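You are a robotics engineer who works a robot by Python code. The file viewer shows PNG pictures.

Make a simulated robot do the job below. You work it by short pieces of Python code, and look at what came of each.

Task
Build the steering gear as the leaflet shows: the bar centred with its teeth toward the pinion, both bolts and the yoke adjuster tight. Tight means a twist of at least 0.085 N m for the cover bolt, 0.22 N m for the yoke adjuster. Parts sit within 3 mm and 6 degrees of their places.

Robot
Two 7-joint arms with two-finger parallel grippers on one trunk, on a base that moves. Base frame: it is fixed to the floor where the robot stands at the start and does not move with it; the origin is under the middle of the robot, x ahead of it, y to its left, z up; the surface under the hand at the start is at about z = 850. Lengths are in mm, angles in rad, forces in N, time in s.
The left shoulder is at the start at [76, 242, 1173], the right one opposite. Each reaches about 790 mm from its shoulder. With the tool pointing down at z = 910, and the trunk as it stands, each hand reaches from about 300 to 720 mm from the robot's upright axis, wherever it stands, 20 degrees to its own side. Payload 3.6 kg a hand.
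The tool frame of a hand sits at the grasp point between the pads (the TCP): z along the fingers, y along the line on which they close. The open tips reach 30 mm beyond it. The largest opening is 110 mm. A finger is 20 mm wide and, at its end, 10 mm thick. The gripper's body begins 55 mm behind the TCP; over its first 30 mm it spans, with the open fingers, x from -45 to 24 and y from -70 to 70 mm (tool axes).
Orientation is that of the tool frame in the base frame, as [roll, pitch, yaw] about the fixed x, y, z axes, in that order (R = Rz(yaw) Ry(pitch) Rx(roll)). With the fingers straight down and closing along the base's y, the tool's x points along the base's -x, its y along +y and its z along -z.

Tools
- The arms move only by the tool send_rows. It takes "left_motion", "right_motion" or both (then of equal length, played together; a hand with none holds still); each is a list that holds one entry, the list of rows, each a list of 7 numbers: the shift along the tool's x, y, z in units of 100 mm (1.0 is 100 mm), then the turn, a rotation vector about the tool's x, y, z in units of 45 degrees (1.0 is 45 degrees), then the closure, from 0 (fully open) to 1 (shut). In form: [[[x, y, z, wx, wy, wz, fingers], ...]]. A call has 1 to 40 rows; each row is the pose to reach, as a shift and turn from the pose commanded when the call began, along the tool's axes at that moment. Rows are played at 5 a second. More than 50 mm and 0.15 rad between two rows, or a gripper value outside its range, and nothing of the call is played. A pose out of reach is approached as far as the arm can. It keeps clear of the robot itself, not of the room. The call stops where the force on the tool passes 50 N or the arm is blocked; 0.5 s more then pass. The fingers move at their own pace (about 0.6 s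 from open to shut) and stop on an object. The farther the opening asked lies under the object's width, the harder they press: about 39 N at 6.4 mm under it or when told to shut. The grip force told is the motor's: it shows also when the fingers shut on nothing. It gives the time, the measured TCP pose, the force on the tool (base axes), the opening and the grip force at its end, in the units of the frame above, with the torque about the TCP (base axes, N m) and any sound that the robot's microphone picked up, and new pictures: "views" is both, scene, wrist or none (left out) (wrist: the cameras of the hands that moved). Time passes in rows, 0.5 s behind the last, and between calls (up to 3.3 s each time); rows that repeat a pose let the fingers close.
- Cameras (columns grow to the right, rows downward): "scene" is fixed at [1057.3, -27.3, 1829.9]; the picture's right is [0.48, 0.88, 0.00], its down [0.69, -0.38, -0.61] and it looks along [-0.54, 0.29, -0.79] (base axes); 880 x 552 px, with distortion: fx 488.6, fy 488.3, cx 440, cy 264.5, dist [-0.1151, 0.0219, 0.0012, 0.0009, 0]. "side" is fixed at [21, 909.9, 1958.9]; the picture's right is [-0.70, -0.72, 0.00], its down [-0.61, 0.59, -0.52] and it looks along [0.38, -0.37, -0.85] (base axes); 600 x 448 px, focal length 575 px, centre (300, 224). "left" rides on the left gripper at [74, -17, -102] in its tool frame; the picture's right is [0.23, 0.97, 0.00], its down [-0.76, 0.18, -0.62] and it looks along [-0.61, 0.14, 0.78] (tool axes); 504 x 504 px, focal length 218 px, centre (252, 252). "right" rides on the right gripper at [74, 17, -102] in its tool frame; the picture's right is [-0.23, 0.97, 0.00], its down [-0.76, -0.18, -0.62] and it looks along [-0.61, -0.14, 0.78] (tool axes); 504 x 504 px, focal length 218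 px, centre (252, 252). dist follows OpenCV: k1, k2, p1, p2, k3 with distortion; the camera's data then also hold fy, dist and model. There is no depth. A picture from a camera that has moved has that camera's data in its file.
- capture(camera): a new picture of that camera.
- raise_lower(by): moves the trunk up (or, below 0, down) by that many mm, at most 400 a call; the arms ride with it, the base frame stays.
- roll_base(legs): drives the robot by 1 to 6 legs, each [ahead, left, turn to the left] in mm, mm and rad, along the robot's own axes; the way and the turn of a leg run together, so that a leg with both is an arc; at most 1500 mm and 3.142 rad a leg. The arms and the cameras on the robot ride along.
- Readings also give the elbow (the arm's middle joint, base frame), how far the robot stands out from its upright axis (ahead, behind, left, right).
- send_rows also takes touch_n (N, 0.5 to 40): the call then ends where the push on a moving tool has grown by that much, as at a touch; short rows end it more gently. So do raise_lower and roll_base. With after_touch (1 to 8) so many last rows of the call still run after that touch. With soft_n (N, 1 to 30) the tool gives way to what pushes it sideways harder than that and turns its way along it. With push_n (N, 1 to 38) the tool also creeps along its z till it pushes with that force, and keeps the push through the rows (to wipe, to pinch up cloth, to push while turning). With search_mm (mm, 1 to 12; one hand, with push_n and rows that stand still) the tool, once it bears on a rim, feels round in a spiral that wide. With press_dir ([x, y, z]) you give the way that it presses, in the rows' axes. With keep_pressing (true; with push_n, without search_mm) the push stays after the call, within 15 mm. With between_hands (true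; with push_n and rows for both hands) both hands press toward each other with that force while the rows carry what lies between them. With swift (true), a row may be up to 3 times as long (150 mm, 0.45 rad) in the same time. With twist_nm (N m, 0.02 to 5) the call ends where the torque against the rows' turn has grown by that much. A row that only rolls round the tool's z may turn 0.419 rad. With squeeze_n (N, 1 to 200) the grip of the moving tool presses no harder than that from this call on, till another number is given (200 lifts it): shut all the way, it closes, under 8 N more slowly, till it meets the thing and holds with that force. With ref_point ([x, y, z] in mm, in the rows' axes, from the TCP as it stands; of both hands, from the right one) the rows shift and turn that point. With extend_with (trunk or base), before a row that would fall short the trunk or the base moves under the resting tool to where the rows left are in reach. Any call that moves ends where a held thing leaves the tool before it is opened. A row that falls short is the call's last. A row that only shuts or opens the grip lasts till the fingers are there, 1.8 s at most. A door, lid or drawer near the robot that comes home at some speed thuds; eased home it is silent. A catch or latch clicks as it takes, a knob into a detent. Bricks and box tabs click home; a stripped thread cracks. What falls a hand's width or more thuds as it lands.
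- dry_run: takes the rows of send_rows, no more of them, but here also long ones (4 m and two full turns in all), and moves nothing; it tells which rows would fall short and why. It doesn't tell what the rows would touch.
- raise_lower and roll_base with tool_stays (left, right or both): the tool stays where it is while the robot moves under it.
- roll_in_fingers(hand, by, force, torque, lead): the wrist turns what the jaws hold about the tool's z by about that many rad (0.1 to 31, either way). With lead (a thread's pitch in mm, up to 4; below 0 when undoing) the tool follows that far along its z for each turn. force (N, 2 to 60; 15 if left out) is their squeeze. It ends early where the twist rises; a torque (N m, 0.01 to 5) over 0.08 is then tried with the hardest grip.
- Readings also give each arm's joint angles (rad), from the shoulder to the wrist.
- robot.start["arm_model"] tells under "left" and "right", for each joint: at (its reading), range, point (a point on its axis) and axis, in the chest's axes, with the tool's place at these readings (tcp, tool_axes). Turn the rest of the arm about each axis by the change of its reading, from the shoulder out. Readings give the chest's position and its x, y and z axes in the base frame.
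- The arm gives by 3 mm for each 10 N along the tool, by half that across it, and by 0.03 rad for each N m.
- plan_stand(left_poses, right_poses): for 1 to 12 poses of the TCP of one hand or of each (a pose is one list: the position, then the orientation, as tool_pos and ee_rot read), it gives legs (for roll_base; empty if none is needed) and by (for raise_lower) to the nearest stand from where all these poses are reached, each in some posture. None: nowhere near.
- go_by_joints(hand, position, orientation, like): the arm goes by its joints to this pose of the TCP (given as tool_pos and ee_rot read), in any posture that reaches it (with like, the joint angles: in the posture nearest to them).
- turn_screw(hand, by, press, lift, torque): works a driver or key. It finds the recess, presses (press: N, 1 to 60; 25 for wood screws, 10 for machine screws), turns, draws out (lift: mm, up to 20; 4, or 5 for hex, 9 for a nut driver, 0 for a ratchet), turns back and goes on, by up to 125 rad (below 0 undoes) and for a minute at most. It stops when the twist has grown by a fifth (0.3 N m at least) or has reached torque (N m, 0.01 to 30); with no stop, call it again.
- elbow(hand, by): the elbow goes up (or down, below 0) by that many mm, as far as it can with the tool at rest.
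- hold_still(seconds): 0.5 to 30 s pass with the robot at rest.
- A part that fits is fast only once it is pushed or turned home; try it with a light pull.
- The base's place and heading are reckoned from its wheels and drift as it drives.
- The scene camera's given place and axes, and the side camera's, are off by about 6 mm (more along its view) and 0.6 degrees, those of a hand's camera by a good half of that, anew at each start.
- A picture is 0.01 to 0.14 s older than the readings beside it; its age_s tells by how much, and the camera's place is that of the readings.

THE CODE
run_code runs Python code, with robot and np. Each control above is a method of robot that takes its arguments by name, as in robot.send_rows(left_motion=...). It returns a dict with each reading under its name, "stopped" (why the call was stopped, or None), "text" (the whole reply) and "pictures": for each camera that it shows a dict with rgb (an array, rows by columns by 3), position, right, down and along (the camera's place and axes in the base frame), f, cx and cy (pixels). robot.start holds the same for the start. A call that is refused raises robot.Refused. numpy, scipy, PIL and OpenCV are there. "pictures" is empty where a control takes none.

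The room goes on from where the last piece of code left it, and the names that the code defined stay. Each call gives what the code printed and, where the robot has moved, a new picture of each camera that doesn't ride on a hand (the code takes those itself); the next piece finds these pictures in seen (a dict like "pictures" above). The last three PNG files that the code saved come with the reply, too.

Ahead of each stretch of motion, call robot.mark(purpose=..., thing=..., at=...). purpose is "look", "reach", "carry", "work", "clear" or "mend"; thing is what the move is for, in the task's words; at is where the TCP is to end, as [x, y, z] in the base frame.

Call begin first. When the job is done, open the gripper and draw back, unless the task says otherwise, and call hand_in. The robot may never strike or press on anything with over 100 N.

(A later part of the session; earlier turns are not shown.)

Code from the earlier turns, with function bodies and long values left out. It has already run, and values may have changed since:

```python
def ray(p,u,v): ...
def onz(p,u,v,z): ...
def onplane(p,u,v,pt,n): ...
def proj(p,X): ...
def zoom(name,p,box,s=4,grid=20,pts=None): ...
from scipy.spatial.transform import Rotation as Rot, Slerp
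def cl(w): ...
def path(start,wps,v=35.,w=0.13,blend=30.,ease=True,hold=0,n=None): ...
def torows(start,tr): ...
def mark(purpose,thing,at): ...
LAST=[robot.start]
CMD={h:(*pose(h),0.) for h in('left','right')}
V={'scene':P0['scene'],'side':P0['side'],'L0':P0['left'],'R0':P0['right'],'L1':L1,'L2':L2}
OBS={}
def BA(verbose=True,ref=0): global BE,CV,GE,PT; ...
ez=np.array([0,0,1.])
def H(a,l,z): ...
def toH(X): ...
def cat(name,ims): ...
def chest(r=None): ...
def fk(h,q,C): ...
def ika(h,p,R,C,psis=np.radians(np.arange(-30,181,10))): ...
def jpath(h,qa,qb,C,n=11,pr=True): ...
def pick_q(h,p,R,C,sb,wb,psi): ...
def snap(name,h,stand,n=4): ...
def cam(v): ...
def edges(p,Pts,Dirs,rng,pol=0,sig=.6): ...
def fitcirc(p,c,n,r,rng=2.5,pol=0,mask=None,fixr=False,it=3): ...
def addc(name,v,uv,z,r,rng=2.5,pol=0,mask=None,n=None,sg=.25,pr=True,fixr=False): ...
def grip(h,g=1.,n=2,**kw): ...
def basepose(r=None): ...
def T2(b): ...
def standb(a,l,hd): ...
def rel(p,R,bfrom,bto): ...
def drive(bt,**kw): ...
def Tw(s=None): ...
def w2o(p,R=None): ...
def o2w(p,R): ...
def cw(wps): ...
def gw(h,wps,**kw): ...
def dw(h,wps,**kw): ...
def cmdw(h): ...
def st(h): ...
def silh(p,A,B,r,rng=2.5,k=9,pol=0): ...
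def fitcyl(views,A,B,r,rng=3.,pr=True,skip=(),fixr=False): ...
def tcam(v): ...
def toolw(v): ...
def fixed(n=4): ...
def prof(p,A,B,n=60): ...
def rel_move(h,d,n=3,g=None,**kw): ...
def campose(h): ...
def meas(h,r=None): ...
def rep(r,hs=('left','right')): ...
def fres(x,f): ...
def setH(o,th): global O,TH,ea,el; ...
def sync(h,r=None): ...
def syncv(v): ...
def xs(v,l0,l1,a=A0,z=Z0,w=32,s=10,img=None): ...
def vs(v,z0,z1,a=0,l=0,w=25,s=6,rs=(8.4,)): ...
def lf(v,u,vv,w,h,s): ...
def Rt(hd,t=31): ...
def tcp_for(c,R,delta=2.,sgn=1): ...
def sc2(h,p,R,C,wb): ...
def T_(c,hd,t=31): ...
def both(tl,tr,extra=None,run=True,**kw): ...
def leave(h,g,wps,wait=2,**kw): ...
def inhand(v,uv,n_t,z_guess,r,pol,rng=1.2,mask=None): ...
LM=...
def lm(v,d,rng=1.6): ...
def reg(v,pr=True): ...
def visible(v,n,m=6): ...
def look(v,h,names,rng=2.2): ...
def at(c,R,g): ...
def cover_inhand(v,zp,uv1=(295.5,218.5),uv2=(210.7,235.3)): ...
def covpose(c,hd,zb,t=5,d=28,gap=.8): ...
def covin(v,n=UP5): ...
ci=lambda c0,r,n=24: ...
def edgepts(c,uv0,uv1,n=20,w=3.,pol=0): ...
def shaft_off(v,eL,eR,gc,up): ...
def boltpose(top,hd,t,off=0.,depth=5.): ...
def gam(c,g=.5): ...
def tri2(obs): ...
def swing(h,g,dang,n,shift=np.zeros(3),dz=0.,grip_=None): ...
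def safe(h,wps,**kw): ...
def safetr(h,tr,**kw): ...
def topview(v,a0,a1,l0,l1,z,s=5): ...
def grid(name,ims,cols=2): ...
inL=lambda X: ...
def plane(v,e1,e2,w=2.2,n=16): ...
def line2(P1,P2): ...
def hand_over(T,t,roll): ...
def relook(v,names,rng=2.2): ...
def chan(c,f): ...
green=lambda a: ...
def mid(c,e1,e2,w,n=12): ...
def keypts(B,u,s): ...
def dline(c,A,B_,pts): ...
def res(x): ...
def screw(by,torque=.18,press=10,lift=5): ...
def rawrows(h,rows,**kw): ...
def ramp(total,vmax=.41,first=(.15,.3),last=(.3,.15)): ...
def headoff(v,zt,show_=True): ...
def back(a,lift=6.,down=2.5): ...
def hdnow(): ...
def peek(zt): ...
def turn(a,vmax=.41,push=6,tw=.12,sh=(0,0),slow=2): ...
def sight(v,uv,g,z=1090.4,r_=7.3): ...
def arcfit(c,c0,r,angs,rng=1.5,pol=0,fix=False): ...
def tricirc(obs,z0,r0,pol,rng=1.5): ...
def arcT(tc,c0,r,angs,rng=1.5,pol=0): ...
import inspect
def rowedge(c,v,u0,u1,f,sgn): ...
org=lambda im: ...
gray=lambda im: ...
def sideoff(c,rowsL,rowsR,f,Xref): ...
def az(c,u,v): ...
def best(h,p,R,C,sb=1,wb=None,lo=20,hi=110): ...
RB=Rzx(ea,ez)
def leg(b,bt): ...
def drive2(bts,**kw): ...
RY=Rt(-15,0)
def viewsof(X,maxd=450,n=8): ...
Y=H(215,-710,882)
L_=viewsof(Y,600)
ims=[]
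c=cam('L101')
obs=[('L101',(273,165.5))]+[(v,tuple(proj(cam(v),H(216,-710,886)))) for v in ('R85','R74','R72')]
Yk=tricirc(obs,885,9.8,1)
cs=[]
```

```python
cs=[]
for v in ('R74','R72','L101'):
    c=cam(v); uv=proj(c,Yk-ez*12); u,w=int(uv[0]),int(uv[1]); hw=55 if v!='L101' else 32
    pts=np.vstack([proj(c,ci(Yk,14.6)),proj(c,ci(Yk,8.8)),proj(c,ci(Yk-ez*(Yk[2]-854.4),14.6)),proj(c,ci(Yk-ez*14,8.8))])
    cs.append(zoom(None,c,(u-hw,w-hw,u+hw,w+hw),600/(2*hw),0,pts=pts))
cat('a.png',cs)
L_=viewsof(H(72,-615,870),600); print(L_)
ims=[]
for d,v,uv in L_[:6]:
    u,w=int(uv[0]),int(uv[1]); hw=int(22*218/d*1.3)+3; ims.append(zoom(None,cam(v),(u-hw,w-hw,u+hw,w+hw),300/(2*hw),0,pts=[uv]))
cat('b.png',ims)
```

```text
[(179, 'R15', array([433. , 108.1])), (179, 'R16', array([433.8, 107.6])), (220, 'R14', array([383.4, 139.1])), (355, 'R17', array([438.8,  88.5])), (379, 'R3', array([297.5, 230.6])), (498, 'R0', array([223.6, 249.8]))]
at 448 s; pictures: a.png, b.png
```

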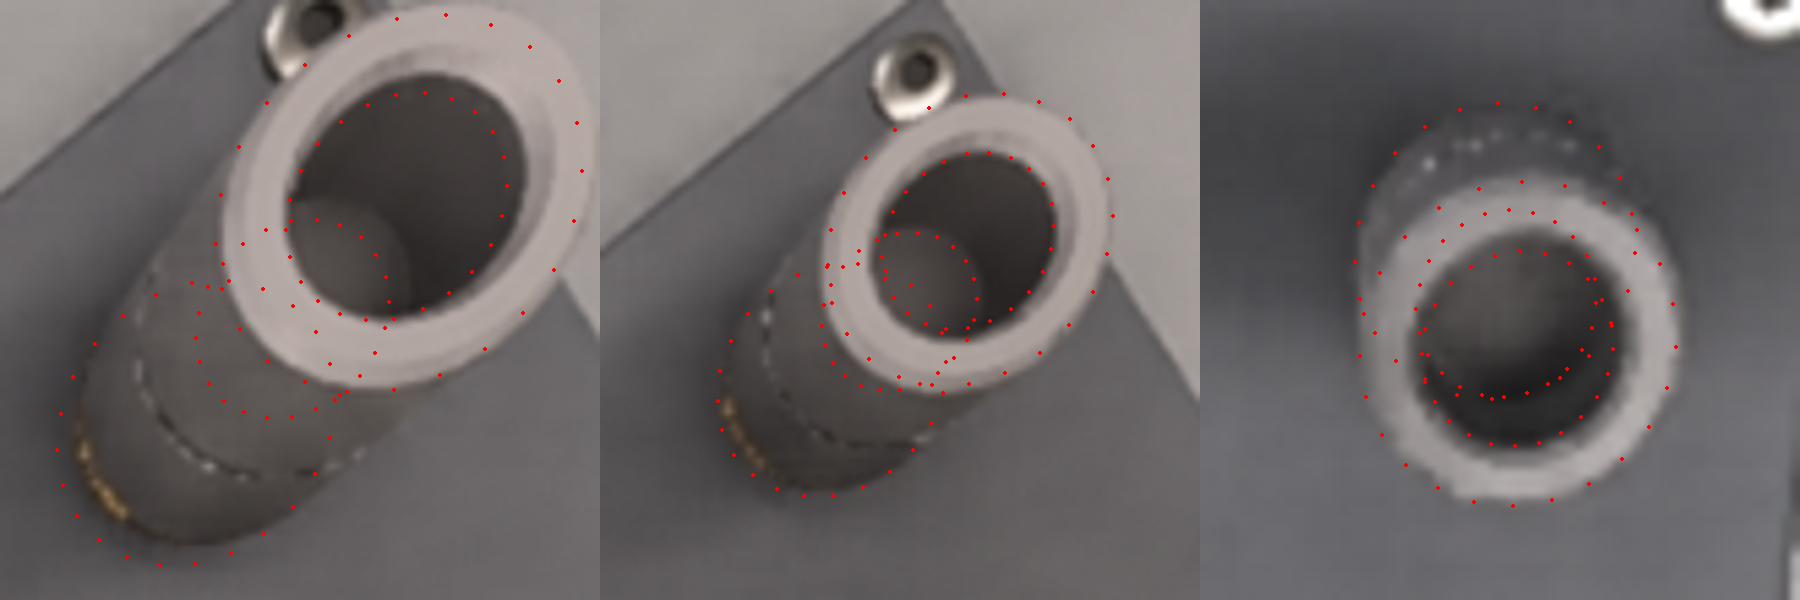

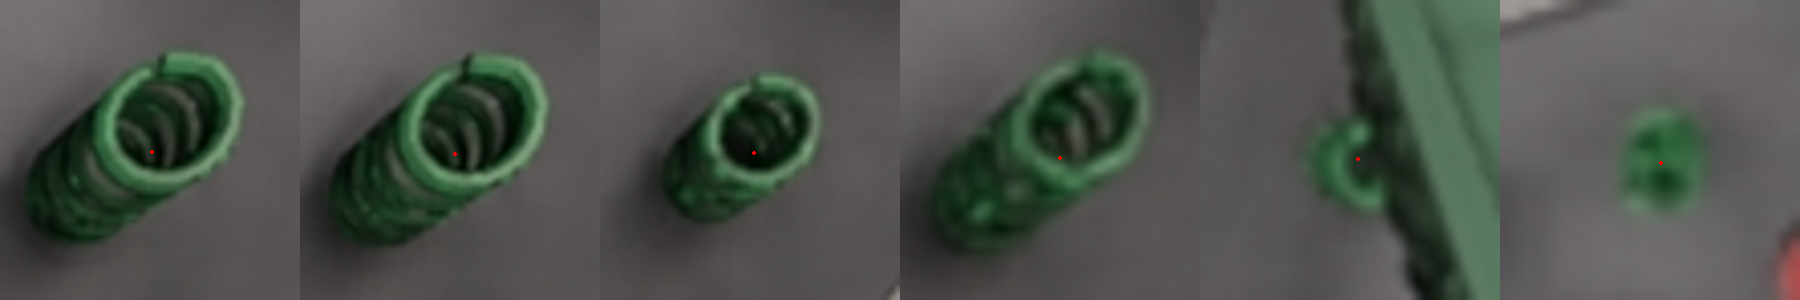

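```python
addc('sD','L101',(299.8,128.3),855.7,4.4,1.6,-1,sg=.3,pr=False); PT['sD']=H(239.9,-735.6,855.7); LM['sD']=(4.4,-1)
Yk=H(216.1,-709.6,885.4)
pY=Yk+ez*20
r=safe('left',[(pY+ez*28,RY,cl(46)),(pY+ez*1.5,RY,cl(46))],v=28,blend=15)
cL=look('L102','left',['pg1','pg2','pg3','sD','sC'])
p,R=toolw('L102')[:2]; print('yoke in tool',R.T@(Yk-p))
zoom('a.png',cL,(170,150,340,290),7,10,pts=proj(cL,ci(Yk,14.4)))
```

```text
t 449.8 stopped: None
  left [ 693.7 -135.3  906.5] F [0.4, -0.6, -0.3] mean None T [0.02, -0.01, 0.03] w 45.7 gf 0.0 q [1.834, 0.215, -2.234, 0.84, -1.447, 1.412, 0.199]
   H cmd [ 216.1 -709.6  906.9] meas [ 216.68 -707.63  906.5 ] F(a,l,z) [ 0.32 -0.64 -0.3 ] T [ 0.02 -0.01  0.03]
L102 reg [-0.58  0.18  0.14  0.01  0.03 -0.01] {'sD': 0.0} tool [ 216.02 -706.11  906.23]
yoke in tool [ 0.95  3.55 20.8 ]
at 450 s; pictures: scene, side, a.png
```

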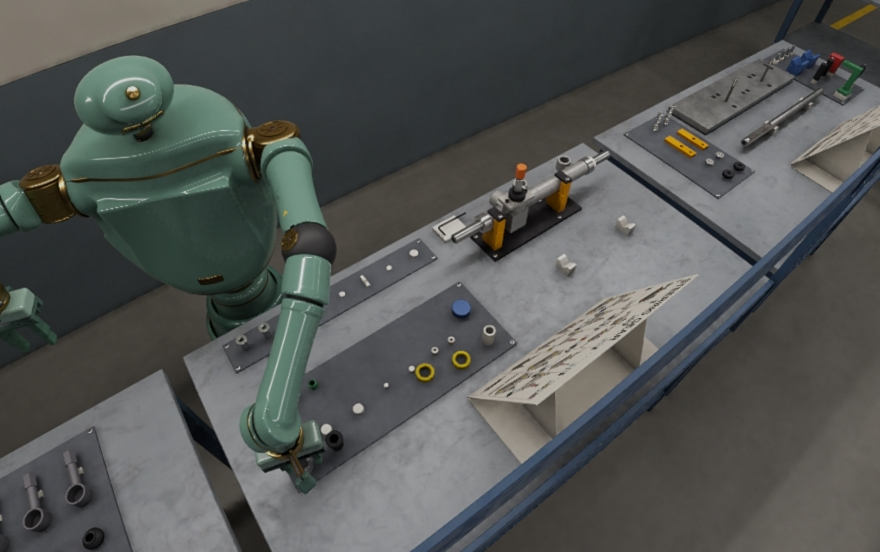

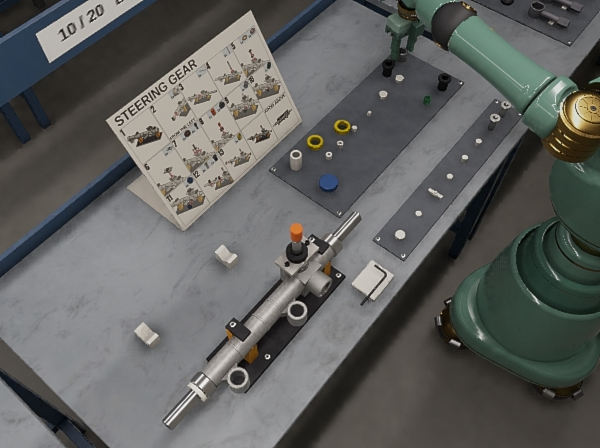

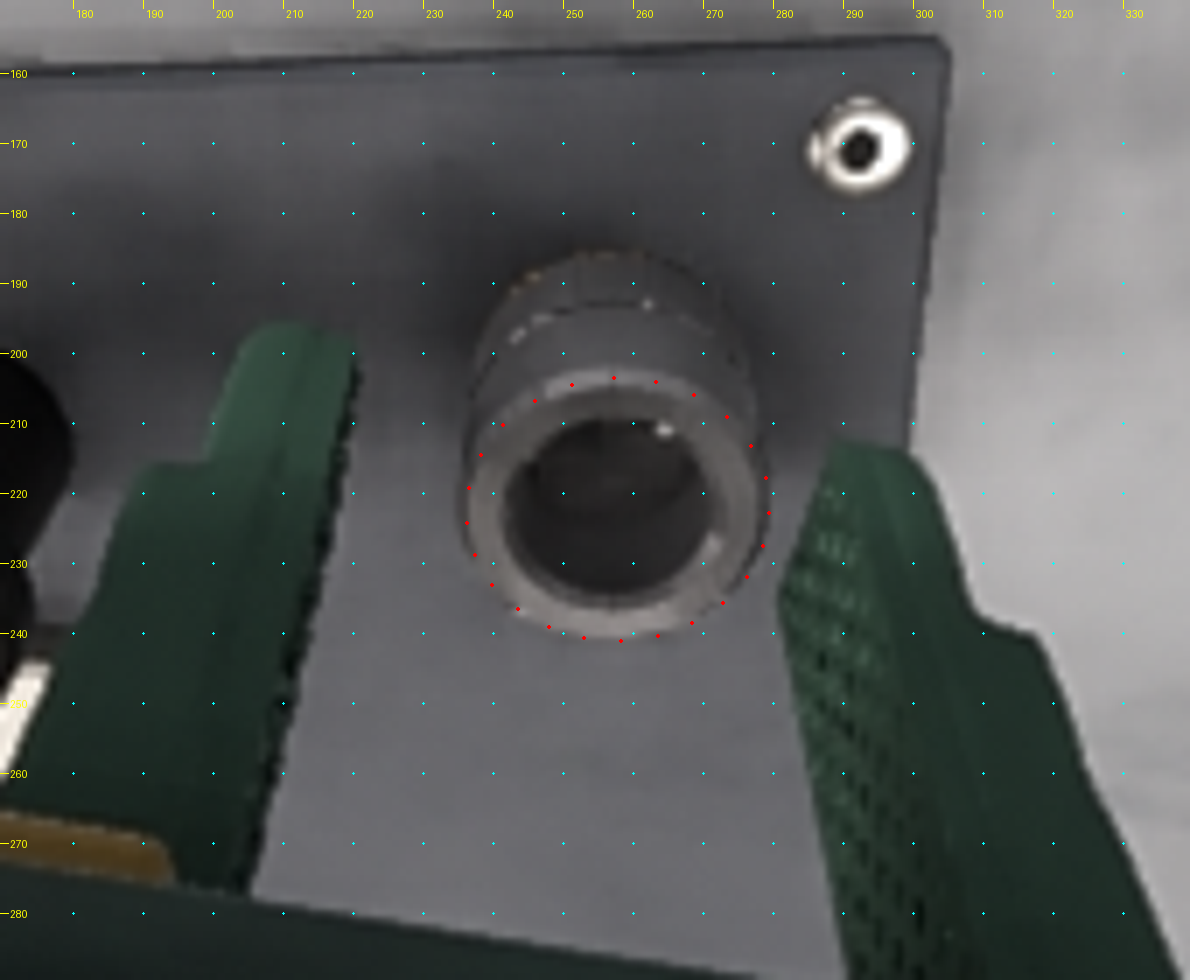

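```python
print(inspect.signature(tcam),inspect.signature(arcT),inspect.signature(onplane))
tc=tcam('L102')
for uv in [(220.3,199),(288,213.3)]:
    o_,d=ray(tc,*uv); print(uv,(o_+d*(30-o_[2])/d[2]).round(2))
def onzT(tc,u,v,z): o_,d=ray(tc,u,v); return o_+d*(z-o_[2])/d[2]
p1,rr,s=fitcirc(tc,onzT(tc,257,222,20.8),np.array([0,0,1.]),10,1.5,1); print(p1,rr,s)
```

```text
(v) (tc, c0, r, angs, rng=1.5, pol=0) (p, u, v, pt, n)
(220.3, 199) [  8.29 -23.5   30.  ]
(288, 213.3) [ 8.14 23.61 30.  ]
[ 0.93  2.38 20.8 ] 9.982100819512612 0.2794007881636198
at 450 s; pictures: none, as the robot has not moved
```

```python
p,R=cmdw('left')[:2]
r=rel_move('left',R@np.array([0.9,2.4,0.5]),1)
r=grip('left',1.,2)
cL=look('L103','left',['sD']); tc=tcam('L103')
p1,rr,s=fitcirc(tc,onzT(tc,253,222,20.3),np.array([0,0,1.]),10,1.5,1); print(p1,rr,s); st('left')
zoom('a.png',cL,(170,150,340,290),7,10,pts=proj(tc,p1+10*np.array([[np.cos(t),np.sin(t),0] for t in np.linspace(0,6.28,24)])))
```

```text
t 450.8 stopped: None
  left [ 693.  -138.   905.6] F [-0.5, -0.7, -0.9] mean None T [-0.02, 0.02, 0.01] w 45.7 gf 0.0 q [1.829, 0.202, -2.232, 0.822, -1.447, 1.417, 0.195]
   H cmd [ 216.35 -712.15  906.4 ] meas [ 215.71 -710.25  905.6 ] F(a,l,z) [-0.58 -0.63 -0.9 ] T [-0.02  0.02  0.01]
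t 451.6 stopped: None
  left [ 693.2 -138.2  905.4] F [-0.4, -0.9, 0.4] mean [0.02, 0.06, 0.06] T [0.01, -0.01, -0.01] w 28.3 gf 39.1 q [1.829, 0.201, -2.232, 0.819, -1.445, 1.421, 0.192]
L103 reg [-0.11  1.02 -0.13  0.05  0.   -0.02] {'sD': 0.1} tool [ 216.25 -709.58  906.43]
[ 1.21 -0.13 20.3 ] 9.645984000434078 0.23234724549223834
   H cmd [ 216.35 -712.15  906.4 ] meas [ 215.89 -710.47  905.4 ] F(a,l,z) [-0.51 -0.84  0.4 ] T [ 0.01 -0.01 -0.01]
at 452 s; pictures: scene, side, a.png
```

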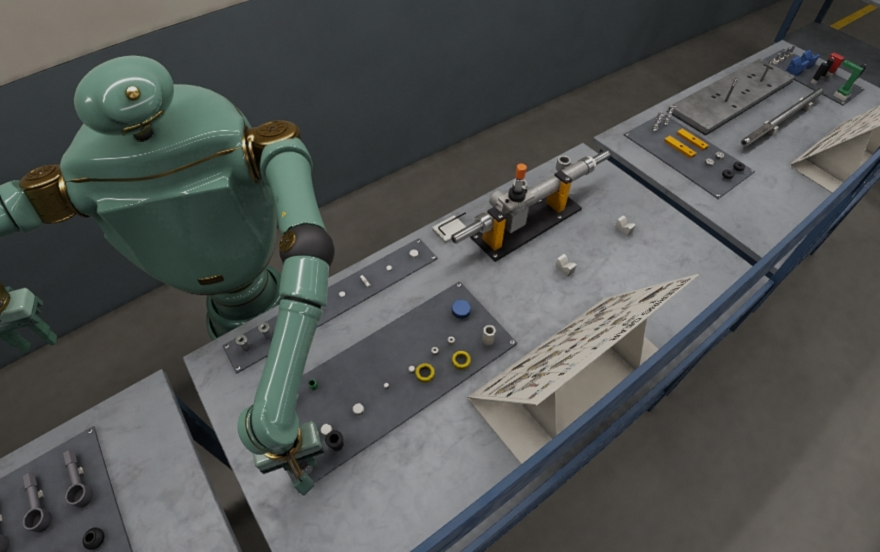

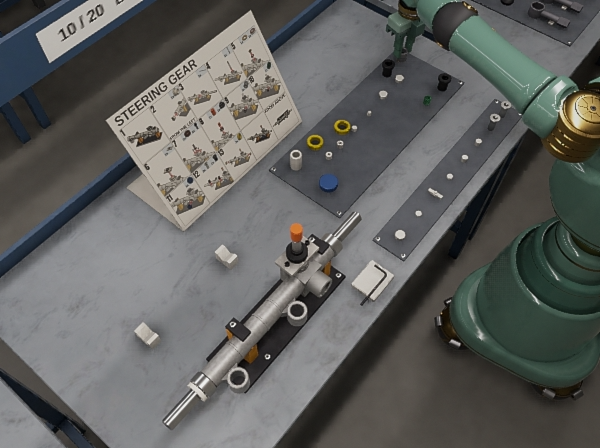

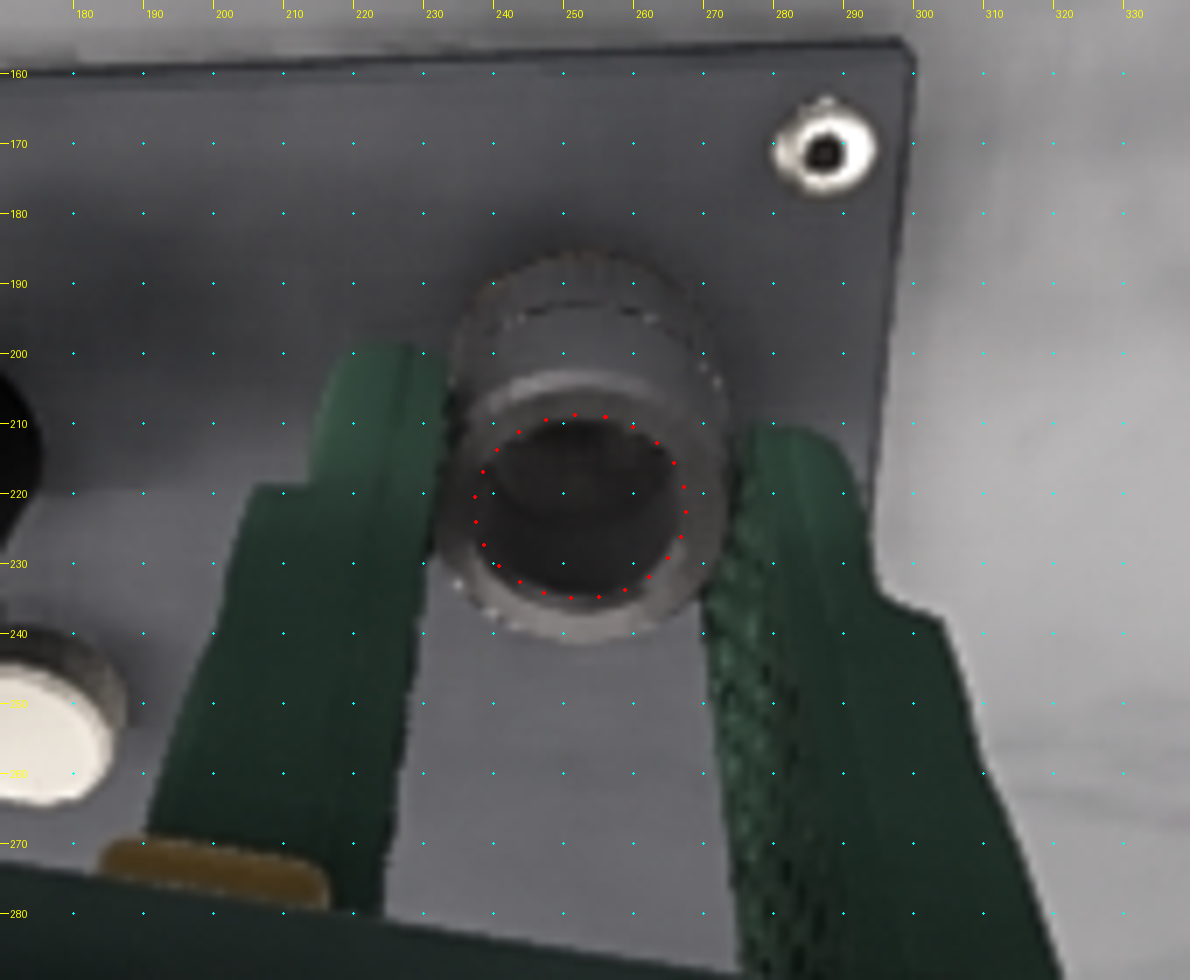

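```python
gY=np.array([0.5,0,51.])
mark('carry','yoke',H(-102,0,942))
p,R=cmdw('left')[:2]
wps=[(p+ez*55,R,1.),(H(110,-420,1020),Rt(-10,10),1.),(H(-20,-185,1035),Rt(0,38),1.),(H(-140,-95,1010),Rt(0,78),1.),(H(-165,-55,960),RB,1.)]
r=safe('left',wps,v=42,w=.13,blend=45)
cL=snap('L104','left',4); cL=cam('L104')
names=[n for n in LM if visible('L104',n)]; print(names)
zoom('a.png',cL,(60,40,460,300),3.6,20,pts=[proj(cL,PT[n]) for n in names])
```

```text
NOT RUN 25 left hand would fall short: row 18, 19, 20, 21, 22, 23, 24, 25 (row 18: joint 2 at its end (1 is at the shoulder); short by 27.0 mm and 0.122 rad; another posture of the arm reaches the last pose; with extend_with the robot looks for a place from which the rows are in reach)
['pg4', 'sD']
at 452 s; pictures: scene, side, a.png
```

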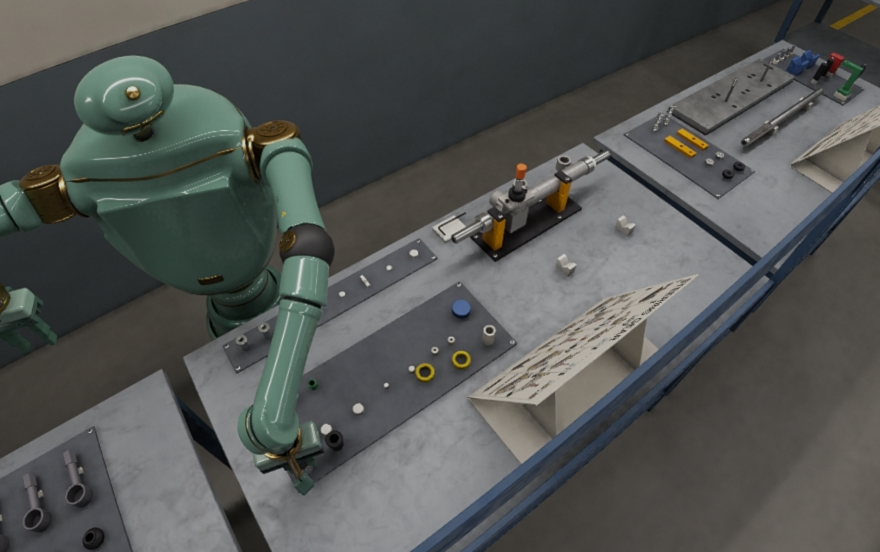

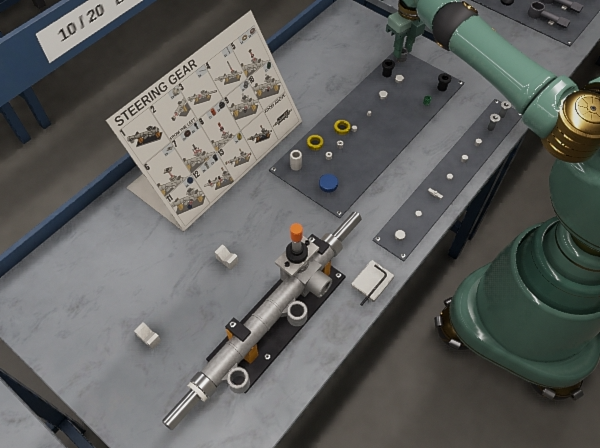

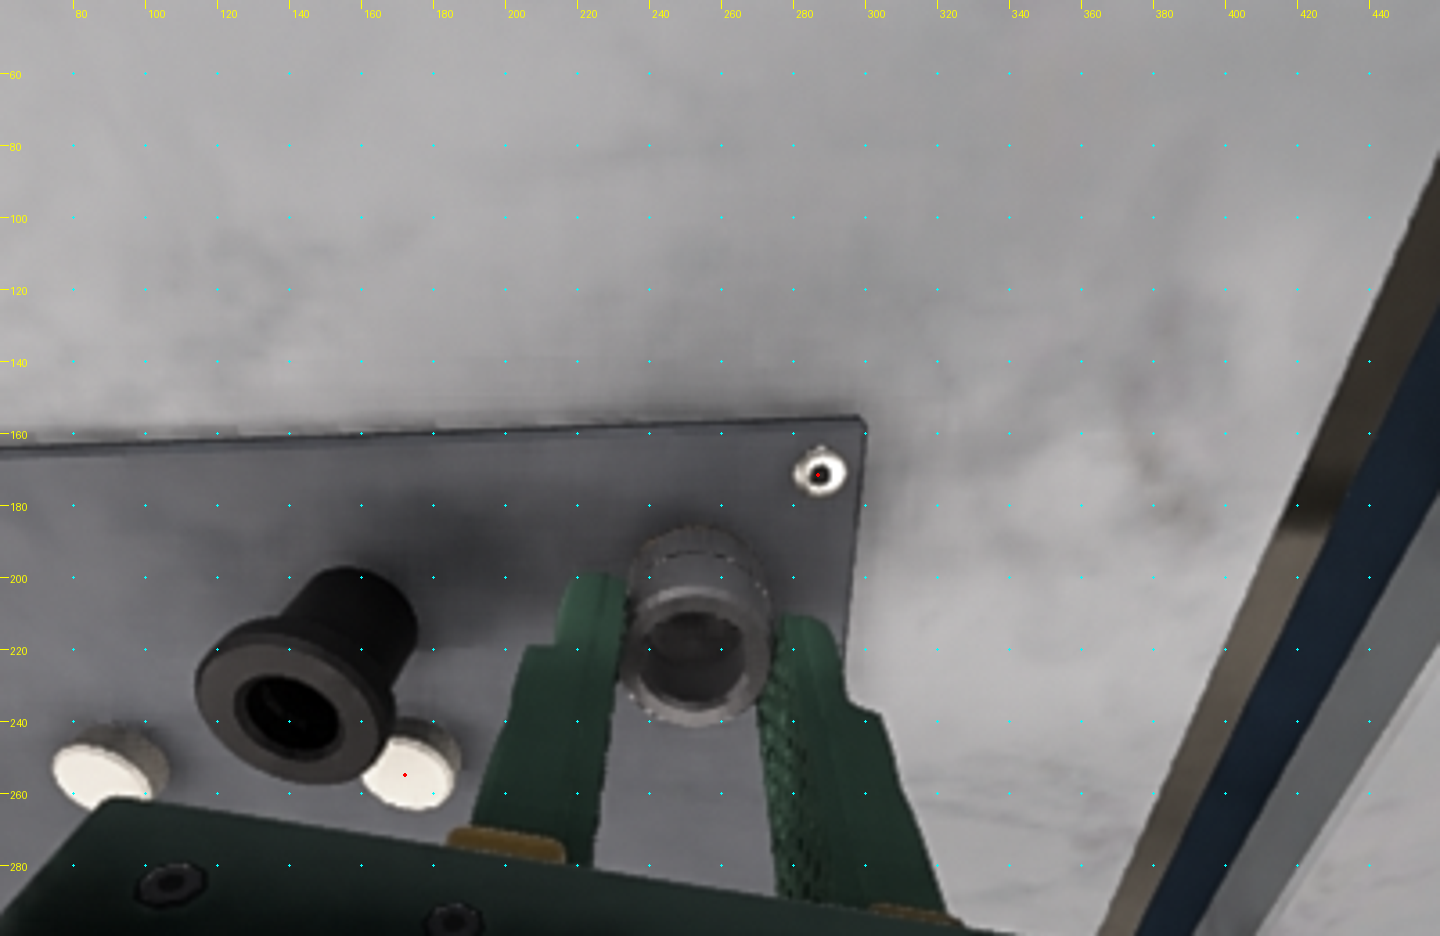

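```python
C=chest()
def lst(h,p,R,C,sb=1,wb='B',step=20):
    for x in ika(h,*w2o(p,R),C,np.radians(np.arange(-30,181,step))):
        if x[1]==sb and x[2]==wb: print('   ',x[0],x[3],'m %.2f'%x[4],'elb',toH(x[5]).round())
for p,R,_ in wps:
    print(toH(p).round()); lst('left',p,R,C)
print('bore'); lst('left',H(-102,0,942),RB,C)
```

```text
[ 216. -712.  961.]
    -30 [ 1.32 -0.3   0.44  0.85  1.63  2.46 -0.95] m 0.10 elb [ -60. -626. 1079.]
    -30 [-1.82 -2.84 -2.7   0.85  1.63  2.46 -0.95] m -2.44 elb [ -60. -626. 1079.]
    -10 [ 1.28 -0.17  0.11  0.85  1.91  2.58 -0.89] m 0.23 elb [ -45. -599. 1068.]
    -10 [-1.86 -2.97 -3.03  0.85  1.91  2.58 -0.89] m -2.57 elb [ -45. -599. 1068.]
    10 [ 1.29 -0.04 -0.21  0.85  2.29  2.58 -0.73] m 0.29 elb [ -28. -569. 1068.]
    10 [-1.85 -3.11  2.93  0.85  2.29  2.58 -0.73] m -2.70 elb [ -28. -569. 1068.]
    30 [ 1.34  0.09 -0.53  0.85  2.75  2.46 -0.49] m 0.12 elb [ -12. -542. 1079.]
    50 [ 1.43  0.2  -0.87  0.85 -3.06  2.28 -0.25] m -0.20 elb [   1. -521. 1101.]
    70 [ 1.55  0.27 -1.22  0.85 -2.61  2.07 -0.05] m 0.26 elb [  10. -507. 1130.]
    90 [ 1.69  0.29 -1.58  0.85 -2.18  1.86  0.08] m 0.68 elb [  14. -502. 1162.]
    110 [ 1.83  0.27 -1.94  0.85 -1.77  1.66  0.15] m 0.63 elb [  13. -508. 1195.]
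    130 [ 1.95  0.2  -2.28  0.85 -1.37  1.49  0.15] m 0.28 elb [   5. -523. 1224.]
    150 [ 2.04  0.09 -2.62  0.85 -0.96  1.36  0.08] m -0.05 elb [  -7. -546. 1246.]
    170 [ 2.09 -0.04 -2.94  0.85 -0.56  1.29 -0.04] m -0.37 elb [ -22. -573. 1257.]
    170 [-1.06 -3.1   0.2   0.85 -0.56  1.29 -0.04] m -2.70 elb [ -22. -573. 1257.]
[ 110. -420. 1020.]
    50 [ 0.69  0.99 -0.09  2.04  2.81  3.04 -0.79] m -0.18 elb [ -87. -245. 1039.]
    70 [ 0.87  1.26 -0.46  2.04 -2.61  2.26 -0.03] m 0.26 elb [ -95. -204. 1111.]
    90 [ 2.05  1.41 -1.82  2.04 -2.19  1.81  0.26] m 0.48 elb [-103. -189. 1193.]
    110 [ 2.87  1.2  -2.81  2.04 -1.85  1.41  0.42] m -0.25 elb [-110. -204. 1274.]
    130 [ 2.97  0.92 -3.11  2.04 -1.52  1.04  0.46] m -0.54 elb [-114. -246. 1346.]
    150 [ 2.95  0.63  2.99  2.04 -1.1   0.72  0.34] m -0.43 elb [-116. -310. 1399.]
    170 [ 2.88  0.35  2.83  2.04 -0.44  0.51 -0.1 ] m -0.26 elb [-114. -388. 1427.]
[ -20. -185. 1035.]
    30 [-0.3   0.59  1.44  2.31 -2.93  2.41 -0.94] m -0.07 elb [-310. -217.  954.]
    50 [-0.67  0.62  1.49  2.31 -2.5   1.92 -0.53] m 0.20 elb [-371. -182. 1012.]
    70 [-1.05  0.64  1.55  2.31 -2.21  1.49 -0.26] m 0.10 elb [-411. -161. 1091.]
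    90 [-1.43  0.63  1.61  2.31 -1.98  1.09 -0.06] m -0.28 elb [-426. -156. 1180.]
    110 [-1.81  0.61  1.67  2.31 -1.76  0.7   0.08] m -0.66 elb [-414. -166. 1270.]
    130 [-2.18  0.57  1.71  2.31 -1.5   0.32  0.13] m -1.03 elb [-377. -192. 1349.]
    150 [-2.54  0.53  1.74  2.31  0.83  0.1  -1.98] m -1.39 elb [-319. -230. 1407.]
    170 [-2.89  0.47  1.74  2.31  1.38  0.46 -2.61] m -1.73 elb [-246. -276. 1438.]
[-140.  -95. 1010.]
    -10 [ 0.15  0.31  2.15  2.02 -2.76  2.54 -1.91] m 0.10 elb [-262. -322.  885.]
    10 [-0.11  0.17  2.01  2.02 -2.24  2.01 -1.54] m 0.50 elb [-344. -330.  885.]
    30 [-0.37  0.07  1.84  2.02 -1.87  1.6  -1.37] m 0.48 elb [-422. -328.  912.]
    50 [-0.65  0.02  1.65  2.02 -1.53  1.23 -1.32] m 0.43 elb [-487. -316.  962.]
    70 [-0.94  0.03  1.45  2.02 -1.14  0.91 -1.42] m 0.21 elb [-530. -296. 1029.]
    90 [-1.22  0.09  1.27  2.02 -0.61  0.68 -1.73] m -0.06 elb [-547. -270. 1105.]
    110 [-1.48  0.2   1.1   2.02  0.05  0.64 -2.29] m -0.33 elb [-535. -241. 1182.]
    130 [-1.74  0.34  0.97  2.02  0.55  0.82 -2.79] m -0.58 elb [-497. -213. 1249.]
    150 [-1.98  0.52  0.87  2.02  0.8   1.11 -3.13] m -0.83 elb [-435. -189. 1299.]
    170 [-2.24  0.71  0.81  2.02  0.91  1.46  2.91] m -1.09 elb [-359. -173. 1326.]
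[-165.  -55.  960.]
    -10 [ 0.11  0.31  2.24  1.67 -2.52  2.39 -2.09] m 0.32 elb [-276. -320.  885.]
    10 [-0.1   0.17  2.05  1.67 -2.03  1.96 -1.85] m 0.52 elb [-345. -331.  885.]
    30 [-0.34  0.08  1.83  1.67 -1.64  1.61 -1.77] m 0.48 elb [-412. -330.  906.]
    50 [-0.58  0.04  1.6   1.67 -1.26  1.32 -1.8 ] m 0.45 elb [-468. -317.  946.]
    70 [-0.83  0.07  1.37  1.67 -0.84  1.11 -1.97] m 0.32 elb [-508. -294.  999.]
    90 [-1.07  0.14  1.15  1.67 -0.38  1.   -2.26] m 0.08 elb [-525. -263. 1060.]
    110 [-1.29  0.27  0.95  1.67  0.06  1.04 -2.62] m -0.14 elb [-518. -228. 1120.]
    130 [-1.49  0.43  0.77  1.67  0.4   1.2  -2.95] m -0.33 elb [-488. -194. 1173.]
    150 [-1.67  0.62  0.62  1.67  0.61  1.46  3.05] m -0.52 elb [-438. -164. 1213.]
    170 [-1.84  0.83  0.49  1.67  0.73  1.78  2.81] m -0.69 elb [-375. -142. 1234.]
bore
    -30 [ 0.29  0.56  2.28  1.39 -2.95  2.49 -2.38] m -0.09 elb [-207. -275.  922.]
    -10 [ 0.09  0.44  2.1   1.39 -2.42  2.1  -2.06] m 0.45 elb [-262. -284.  904.]
    10 [-0.12  0.35  1.9   1.39 -1.99  1.77 -1.89] m 0.66 elb [-321. -283.  904.]
    30 [-0.34  0.3   1.7   1.39 -1.59  1.48 -1.83] m 0.70 elb [-376. -274.  922.]
    50 [-0.57  0.29  1.49  1.39 -1.18  1.24 -1.88] m 0.59 elb [-421. -256.  955.]
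    70 [-0.79  0.33  1.28  1.39 -0.74  1.07 -2.05] m 0.36 elb [-450. -232. 1000.]
    90 [-1.    0.42  1.08  1.39 -0.28  1.   -2.32] m 0.15 elb [-460. -205. 1052.]
    110 [-1.2   0.53  0.9   1.39  0.15  1.06 -2.63] m -0.05 elb [-450. -178. 1103.]
    130 [-1.39  0.68  0.73  1.39  0.49  1.23 -2.91] m -0.24 elb [-420. -154. 1148.]
    150 [-1.57  0.85  0.58  1.39  0.72  1.47 -3.13] m -0.42 elb [-375. -137. 1181.]
    170 [-1.76  1.04  0.45  1.39  0.88  1.76  2.97] m -0.60 elb [-320. -128. 1199.]
at 452 s; pictures: none, as the robot has not moved
```

```python
def dry(h,wps,**pk):
    tr=path(CMD[h],cw(wps),**pk); k=max(1,int(np.ceil(len(tr)/40))); a=tr[::-1][::k][::-1]
    return len(tr),robot.dry_run(**{h+'_motion':[torows(CMD[h],a)]})['text'][:170]
p,R=cmdw('left')[:2]; end=(H(-165,-55,960),RB,1.)
for m1,m2 in [((170,-520,990,-10,45),(0,-250,1010,0,80)),((170,-520,990,-15,60),(0,-250,1010,0,90)),((170,-560,980,-15,70),(0,-280,1000,-10,90)),((170,-520,990,10,50),(0,-230,1010,30,85)),((170,-520,990,-30,50),(0,-280,1010,-20,90))]:
    w=[(p+ez*50,R,1.),(H(*m1[:3]),Rt(*m1[3:]),1.),(H(*m2[:3]),Rt(*m2[3:]),1.),(H(-150,-120,990),RB,1.),end]
    print(m1,m2,dry('left',w,v=42,w=.13,blend=45))
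qa=pick_q('left',*w2o(p+ez*70,R),C,1,'B',130); qb=pick_q('left',*w2o(H(-165,-80,1000),RB),C,1,'B',30)
jpath('left',qa,qb,C)
```

```text
(170, -520, 990, -10, 45) (0, -250, 1010, 0, 80) (24, 'left hand would fall short: row 10, 11, 12, 13, 14, 15, 16, 17, 18, 19, 20, 21, 22, 23, 24 (row 10: joint 3, 5 at its end (1 is at the shoulder); short by 39.0 mm and 0.0')
(170, -520, 990, -15, 60) (0, -250, 1010, 0, 90) (26, 'left hand would fall short: row 10, 11, 12, 13, 14, 15, 16, 17, 18, 19, 20, 21, 22, 23, 24, 25, 26 (row 10: joint 5 at its end (1 is at the shoulder); short by 24.0 mm an')
(170, -560, 980, -15, 70) (0, -280, 1000, -10, 90) (28, 'left hand would fall short: row 10, 11, 12, 13, 14, 15, 16, 17, 18, 19, 20, 21, 22, 23, 24, 25, 26, 27, 28 (row 10: joint 3, 5 at its end (1 is at the shoulder); short by')
(170, -520, 990, 10, 50) (0, -230, 1010, 30, 85) (25, 'left hand would fall short: row 10, 11, 12, 13, 14, 15, 16, 17, 18, 19, 20, 21, 22, 23, 24, 25 (row 10: joint 3, 5 at its end (1 is at the shoulder); short by 8.0 mm and ')
(170, -520, 990, -30, 50) (0, -280, 1010, -20, 90) (25, 'every row is in reach')
   0.0 tcpH [ 204. -720.  976.] z [-0. -0. -1.] wrist [ 204. -721. 1166.] dev 0
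   0.1 tcpH [  85. -825.  938.] z [-0.3  -0.28 -0.91] wrist [ 148. -779. 1112.] dev 163
   0.2 tcpH [  -6. -890.  968.] z [-0.54 -0.52 -0.66] wrist [ 108. -805. 1095.] dev 270
   0.3 tcpH [ -35. -911. 1033.] z [-0.63 -0.71 -0.31] wrist [ 101. -792. 1092.] dev 311
   0.4 tcpH [  -0. -883. 1089.] z [-0.55 -0.83  0.06] wrist [ 122. -738. 1078.] dev 284
   0.5 tcpH [  71. -804. 1102.] z [-0.3  -0.89  0.35] wrist [ 147. -643. 1035.] dev 201
   0.6 tcpH [ 134. -677. 1066.] z [ 0.06 -0.85  0.52] wrist [ 142. -515.  968.] dev 95
   0.7 tcpH [ 149. -515. 1000.] z [ 0.44 -0.73  0.52] wrist [  82. -368.  901.] dev 58
   0.8 tcpH [  95. -342.  945.] z [ 0.76 -0.51  0.39] wrist [ -37. -227.  871.] dev 104
   0.9 tcpH [ -20. -187.  938.] z [ 0.96 -0.23  0.19] wrist [-195. -122.  902.] dev 91
   1.0 tcpH [-164.  -81. 1000.] z [0.99 0.1  0.  ] wrist [-354.  -77. 1000.] dev 0
at 452 s; pictures: scene, side
```

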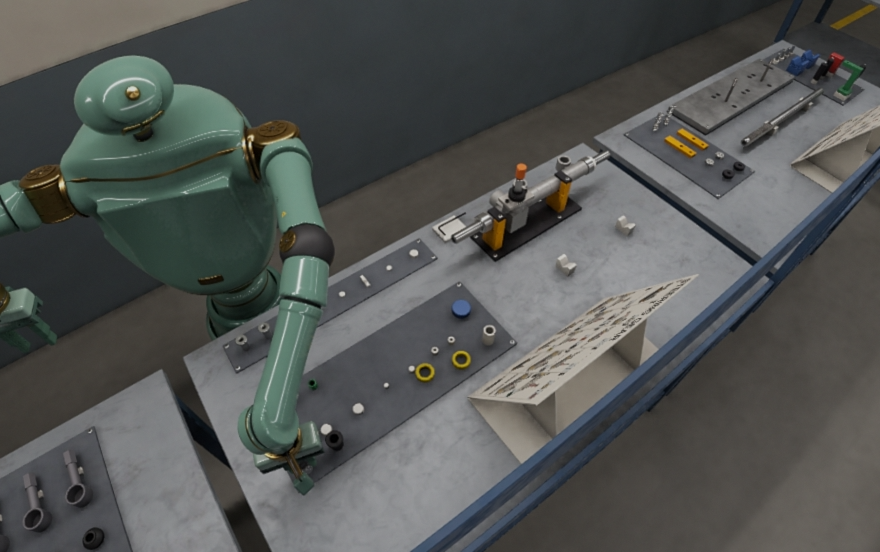

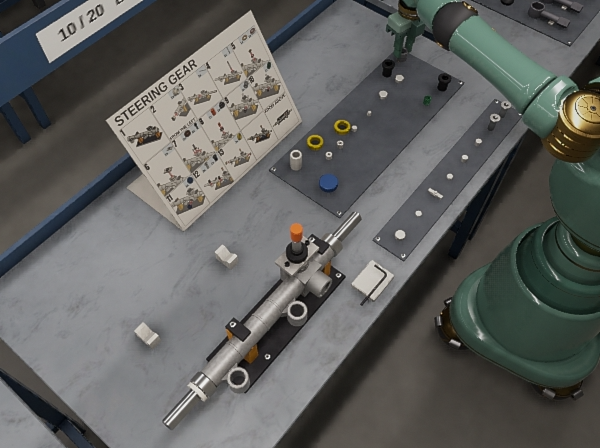

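```python
def simpath(h,tr,q0=None,C=None,pr=True,wl=0.):
    C=C or chest(); q=np.array(LAST[0][h+'_joint angles'] if q0 is None else q0,float); out=[]
    p0,R0=fk(h,q,C)[:2]; prev=(p0,R0)
    for p,R,_ in tr:
        for s in np.linspace(.1,1,10):
            pt=prev[0]*(1-s)+p*s; Rr=Rot.from_rotvec(s*Rot.from_matrix(R@prev[1].T).as_rotvec()).as_matrix()@prev[1]
            for it in range(2):
                pp,RR,ps,ax=fk(h,q,C); e=np.r_[(pt-pp)/300,Rot.from_matrix(Rr@RR.T).as_rotvec()]
                J=np.array([np.r_[np.cross(ax[i],pp-ps[i])/300,ax[i]] for i in range(7)]).T
                q=q+J.T@np.linalg.solve(J@J.T+1e-4*np.eye(6),e)
        prev=(p,R); out.append(q.copy())
        if pr: print(toH(p).round(),q,'elb',toH(ps[3]).round(),'wr',toH(ps[5]).round())
    return out
m1,m2=(170,-520,990,-30,50),(0,-280,1010,-20,90)
w=[(p+ez*50,R,1.),(H(*m1[:3]),Rt(*m1[3:]),1.),(H(*m2[:3]),Rt(*m2[3:]),1.),(H(-150,-120,990),RB,1.),end]
qs=simpath('left',path(CMD['left'],cw(w),v=42,w=.13,blend=45))
print(dry('left',w+[(H(-150,0,942),RB,1.),(H(-85,0,942),RB,1.),(H(-160,0,942),RB,1.)],v=42,w=.13,blend=5))
```

```text
[ 204. -721.  916.] [ 1.84  0.2  -2.23  0.81 -1.44  1.44  0.18] elb [   8. -525. 1192.] wr [ 204. -721. 1106.]
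[ 204. -719.  944.] [ 1.9   0.21 -2.23  0.85 -1.44  1.48  0.17] elb [   8. -520. 1211.] wr [ 204. -719. 1134.]
[ 200. -701.  960.] [ 2.    0.34 -2.23  1.11 -1.49  1.34  0.32] elb [  12. -479. 1237.] wr [ 184. -694. 1149.]
[ 194. -674.  964.] [ 2.07  0.49 -2.25  1.37 -1.6   1.17  0.5 ] elb [  10. -431. 1255.] wr [ 158. -657. 1150.]
[ 188. -647.  969.] [ 2.15  0.61 -2.3   1.59 -1.75  1.03  0.66] elb [   3. -389. 1265.] wr [ 132. -620. 1149.]
[ 182. -621.  974.] [ 2.21  0.74 -2.35  1.76 -1.95  0.93  0.82] elb [  -8. -349. 1269.] wr [ 108. -583. 1145.]
[ 176. -594.  978.] [ 2.26  0.87 -2.39  1.91 -2.17  0.87  0.94] elb [ -22. -308. 1265.] wr [  85. -545. 1138.]
[ 170. -567.  983.] [ 2.29  1.02 -2.43  2.03 -2.41  0.84  1.02] elb [ -41. -267. 1251.] wr [  64. -508. 1129.]
[ 162. -541.  987.] [ 2.3   1.19 -2.45  2.13 -2.63  0.81  1.05] elb [ -67. -227. 1228.] wr [  44. -471. 1118.]
[ 149. -511.  991.] [ 2.32  1.39 -2.47  2.23 -2.81  0.8   1.03] elb [-105. -189. 1197.] wr [  18. -434. 1106.]
[ 127. -477.  994.] [ 2.34  1.63 -2.48  2.33 -2.93  0.8   0.93] elb [-159. -156. 1154.] wr [ -15. -399. 1094.]
[ 104. -443.  997.] [ 2.29  1.89 -2.42  2.4  -2.97  0.73  0.81] elb [-225. -139. 1113.] wr [ -47. -365. 1081.]
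[  82. -410. 1000.] [ 2.21  2.11 -2.35  2.44 -2.97  0.57  0.74] elb [-291. -137. 1090.] wr [ -78. -332. 1067.]
[  59. -376. 1002.] [ 2.13  2.3  -2.3   2.44 -2.95  0.35  0.73] elb [-351. -145. 1082.] wr [-108. -299. 1052.]
[  36. -343. 1005.] [ 2.07  2.46 -2.27  2.41 -2.91  0.11  0.75] elb [-401. -160. 1081.] wr [-136. -268. 1037.]
[  13. -309. 1008.] [ 2.03  2.59 -2.25  2.36 -2.86 -0.14  0.8 ] elb [-439. -178. 1082.] wr [-162. -238. 1021.]
[ -11. -277. 1008.] [ 2.    2.7  -2.23  2.3  -2.82 -0.34  0.85] elb [-468. -196. 1084.] wr [-189. -211. 1008.]
[ -37. -246. 1005.] [ 1.95  2.79 -2.2   2.27 -2.8  -0.44  0.88] elb [-494. -212. 1096.] wr [-220. -192. 1005.]
[ -64. -216. 1002.] [ 1.91  2.87 -2.18  2.22 -2.77 -0.53  0.91] elb [-514. -229. 1106.] wr [-250. -174. 1002.]
[ -91. -186.  998.] [ 1.88  2.94 -2.17  2.16 -2.74 -0.62  0.95] elb [-530. -243. 1113.] wr [-279. -156.  998.]
[-119. -156.  994.] [ 1.86  2.99 -2.15  2.09 -2.71 -0.7   0.99] elb [-541. -256. 1119.] wr [-308. -138.  994.]
[-143. -125.  989.] [ 1.85  3.02 -2.14  2.01 -2.69 -0.77  1.02] elb [-547. -264. 1120.] wr [-333. -119.  989.]
[-156.  -91.  976.] [ 1.87  2.98 -2.14  1.85 -2.66 -0.89  1.09] elb [-538. -253. 1116.] wr [-346.  -87.  976.]
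[-162.  -64.  964.] [ 1.9   2.93 -2.15  1.72 -2.64 -0.98  1.14] elb [-526. -241. 1109.] wr [-352.  -60.  964.]
[-164.  -56.  960.] [ 1.91  2.91 -2.15  1.67 -2.64 -1.02  1.16] elb [-522. -237. 1106.] wr [-354.  -52.  960.]
(29, 'every row is in reach')
at 452 s; pictures: scene, side
```

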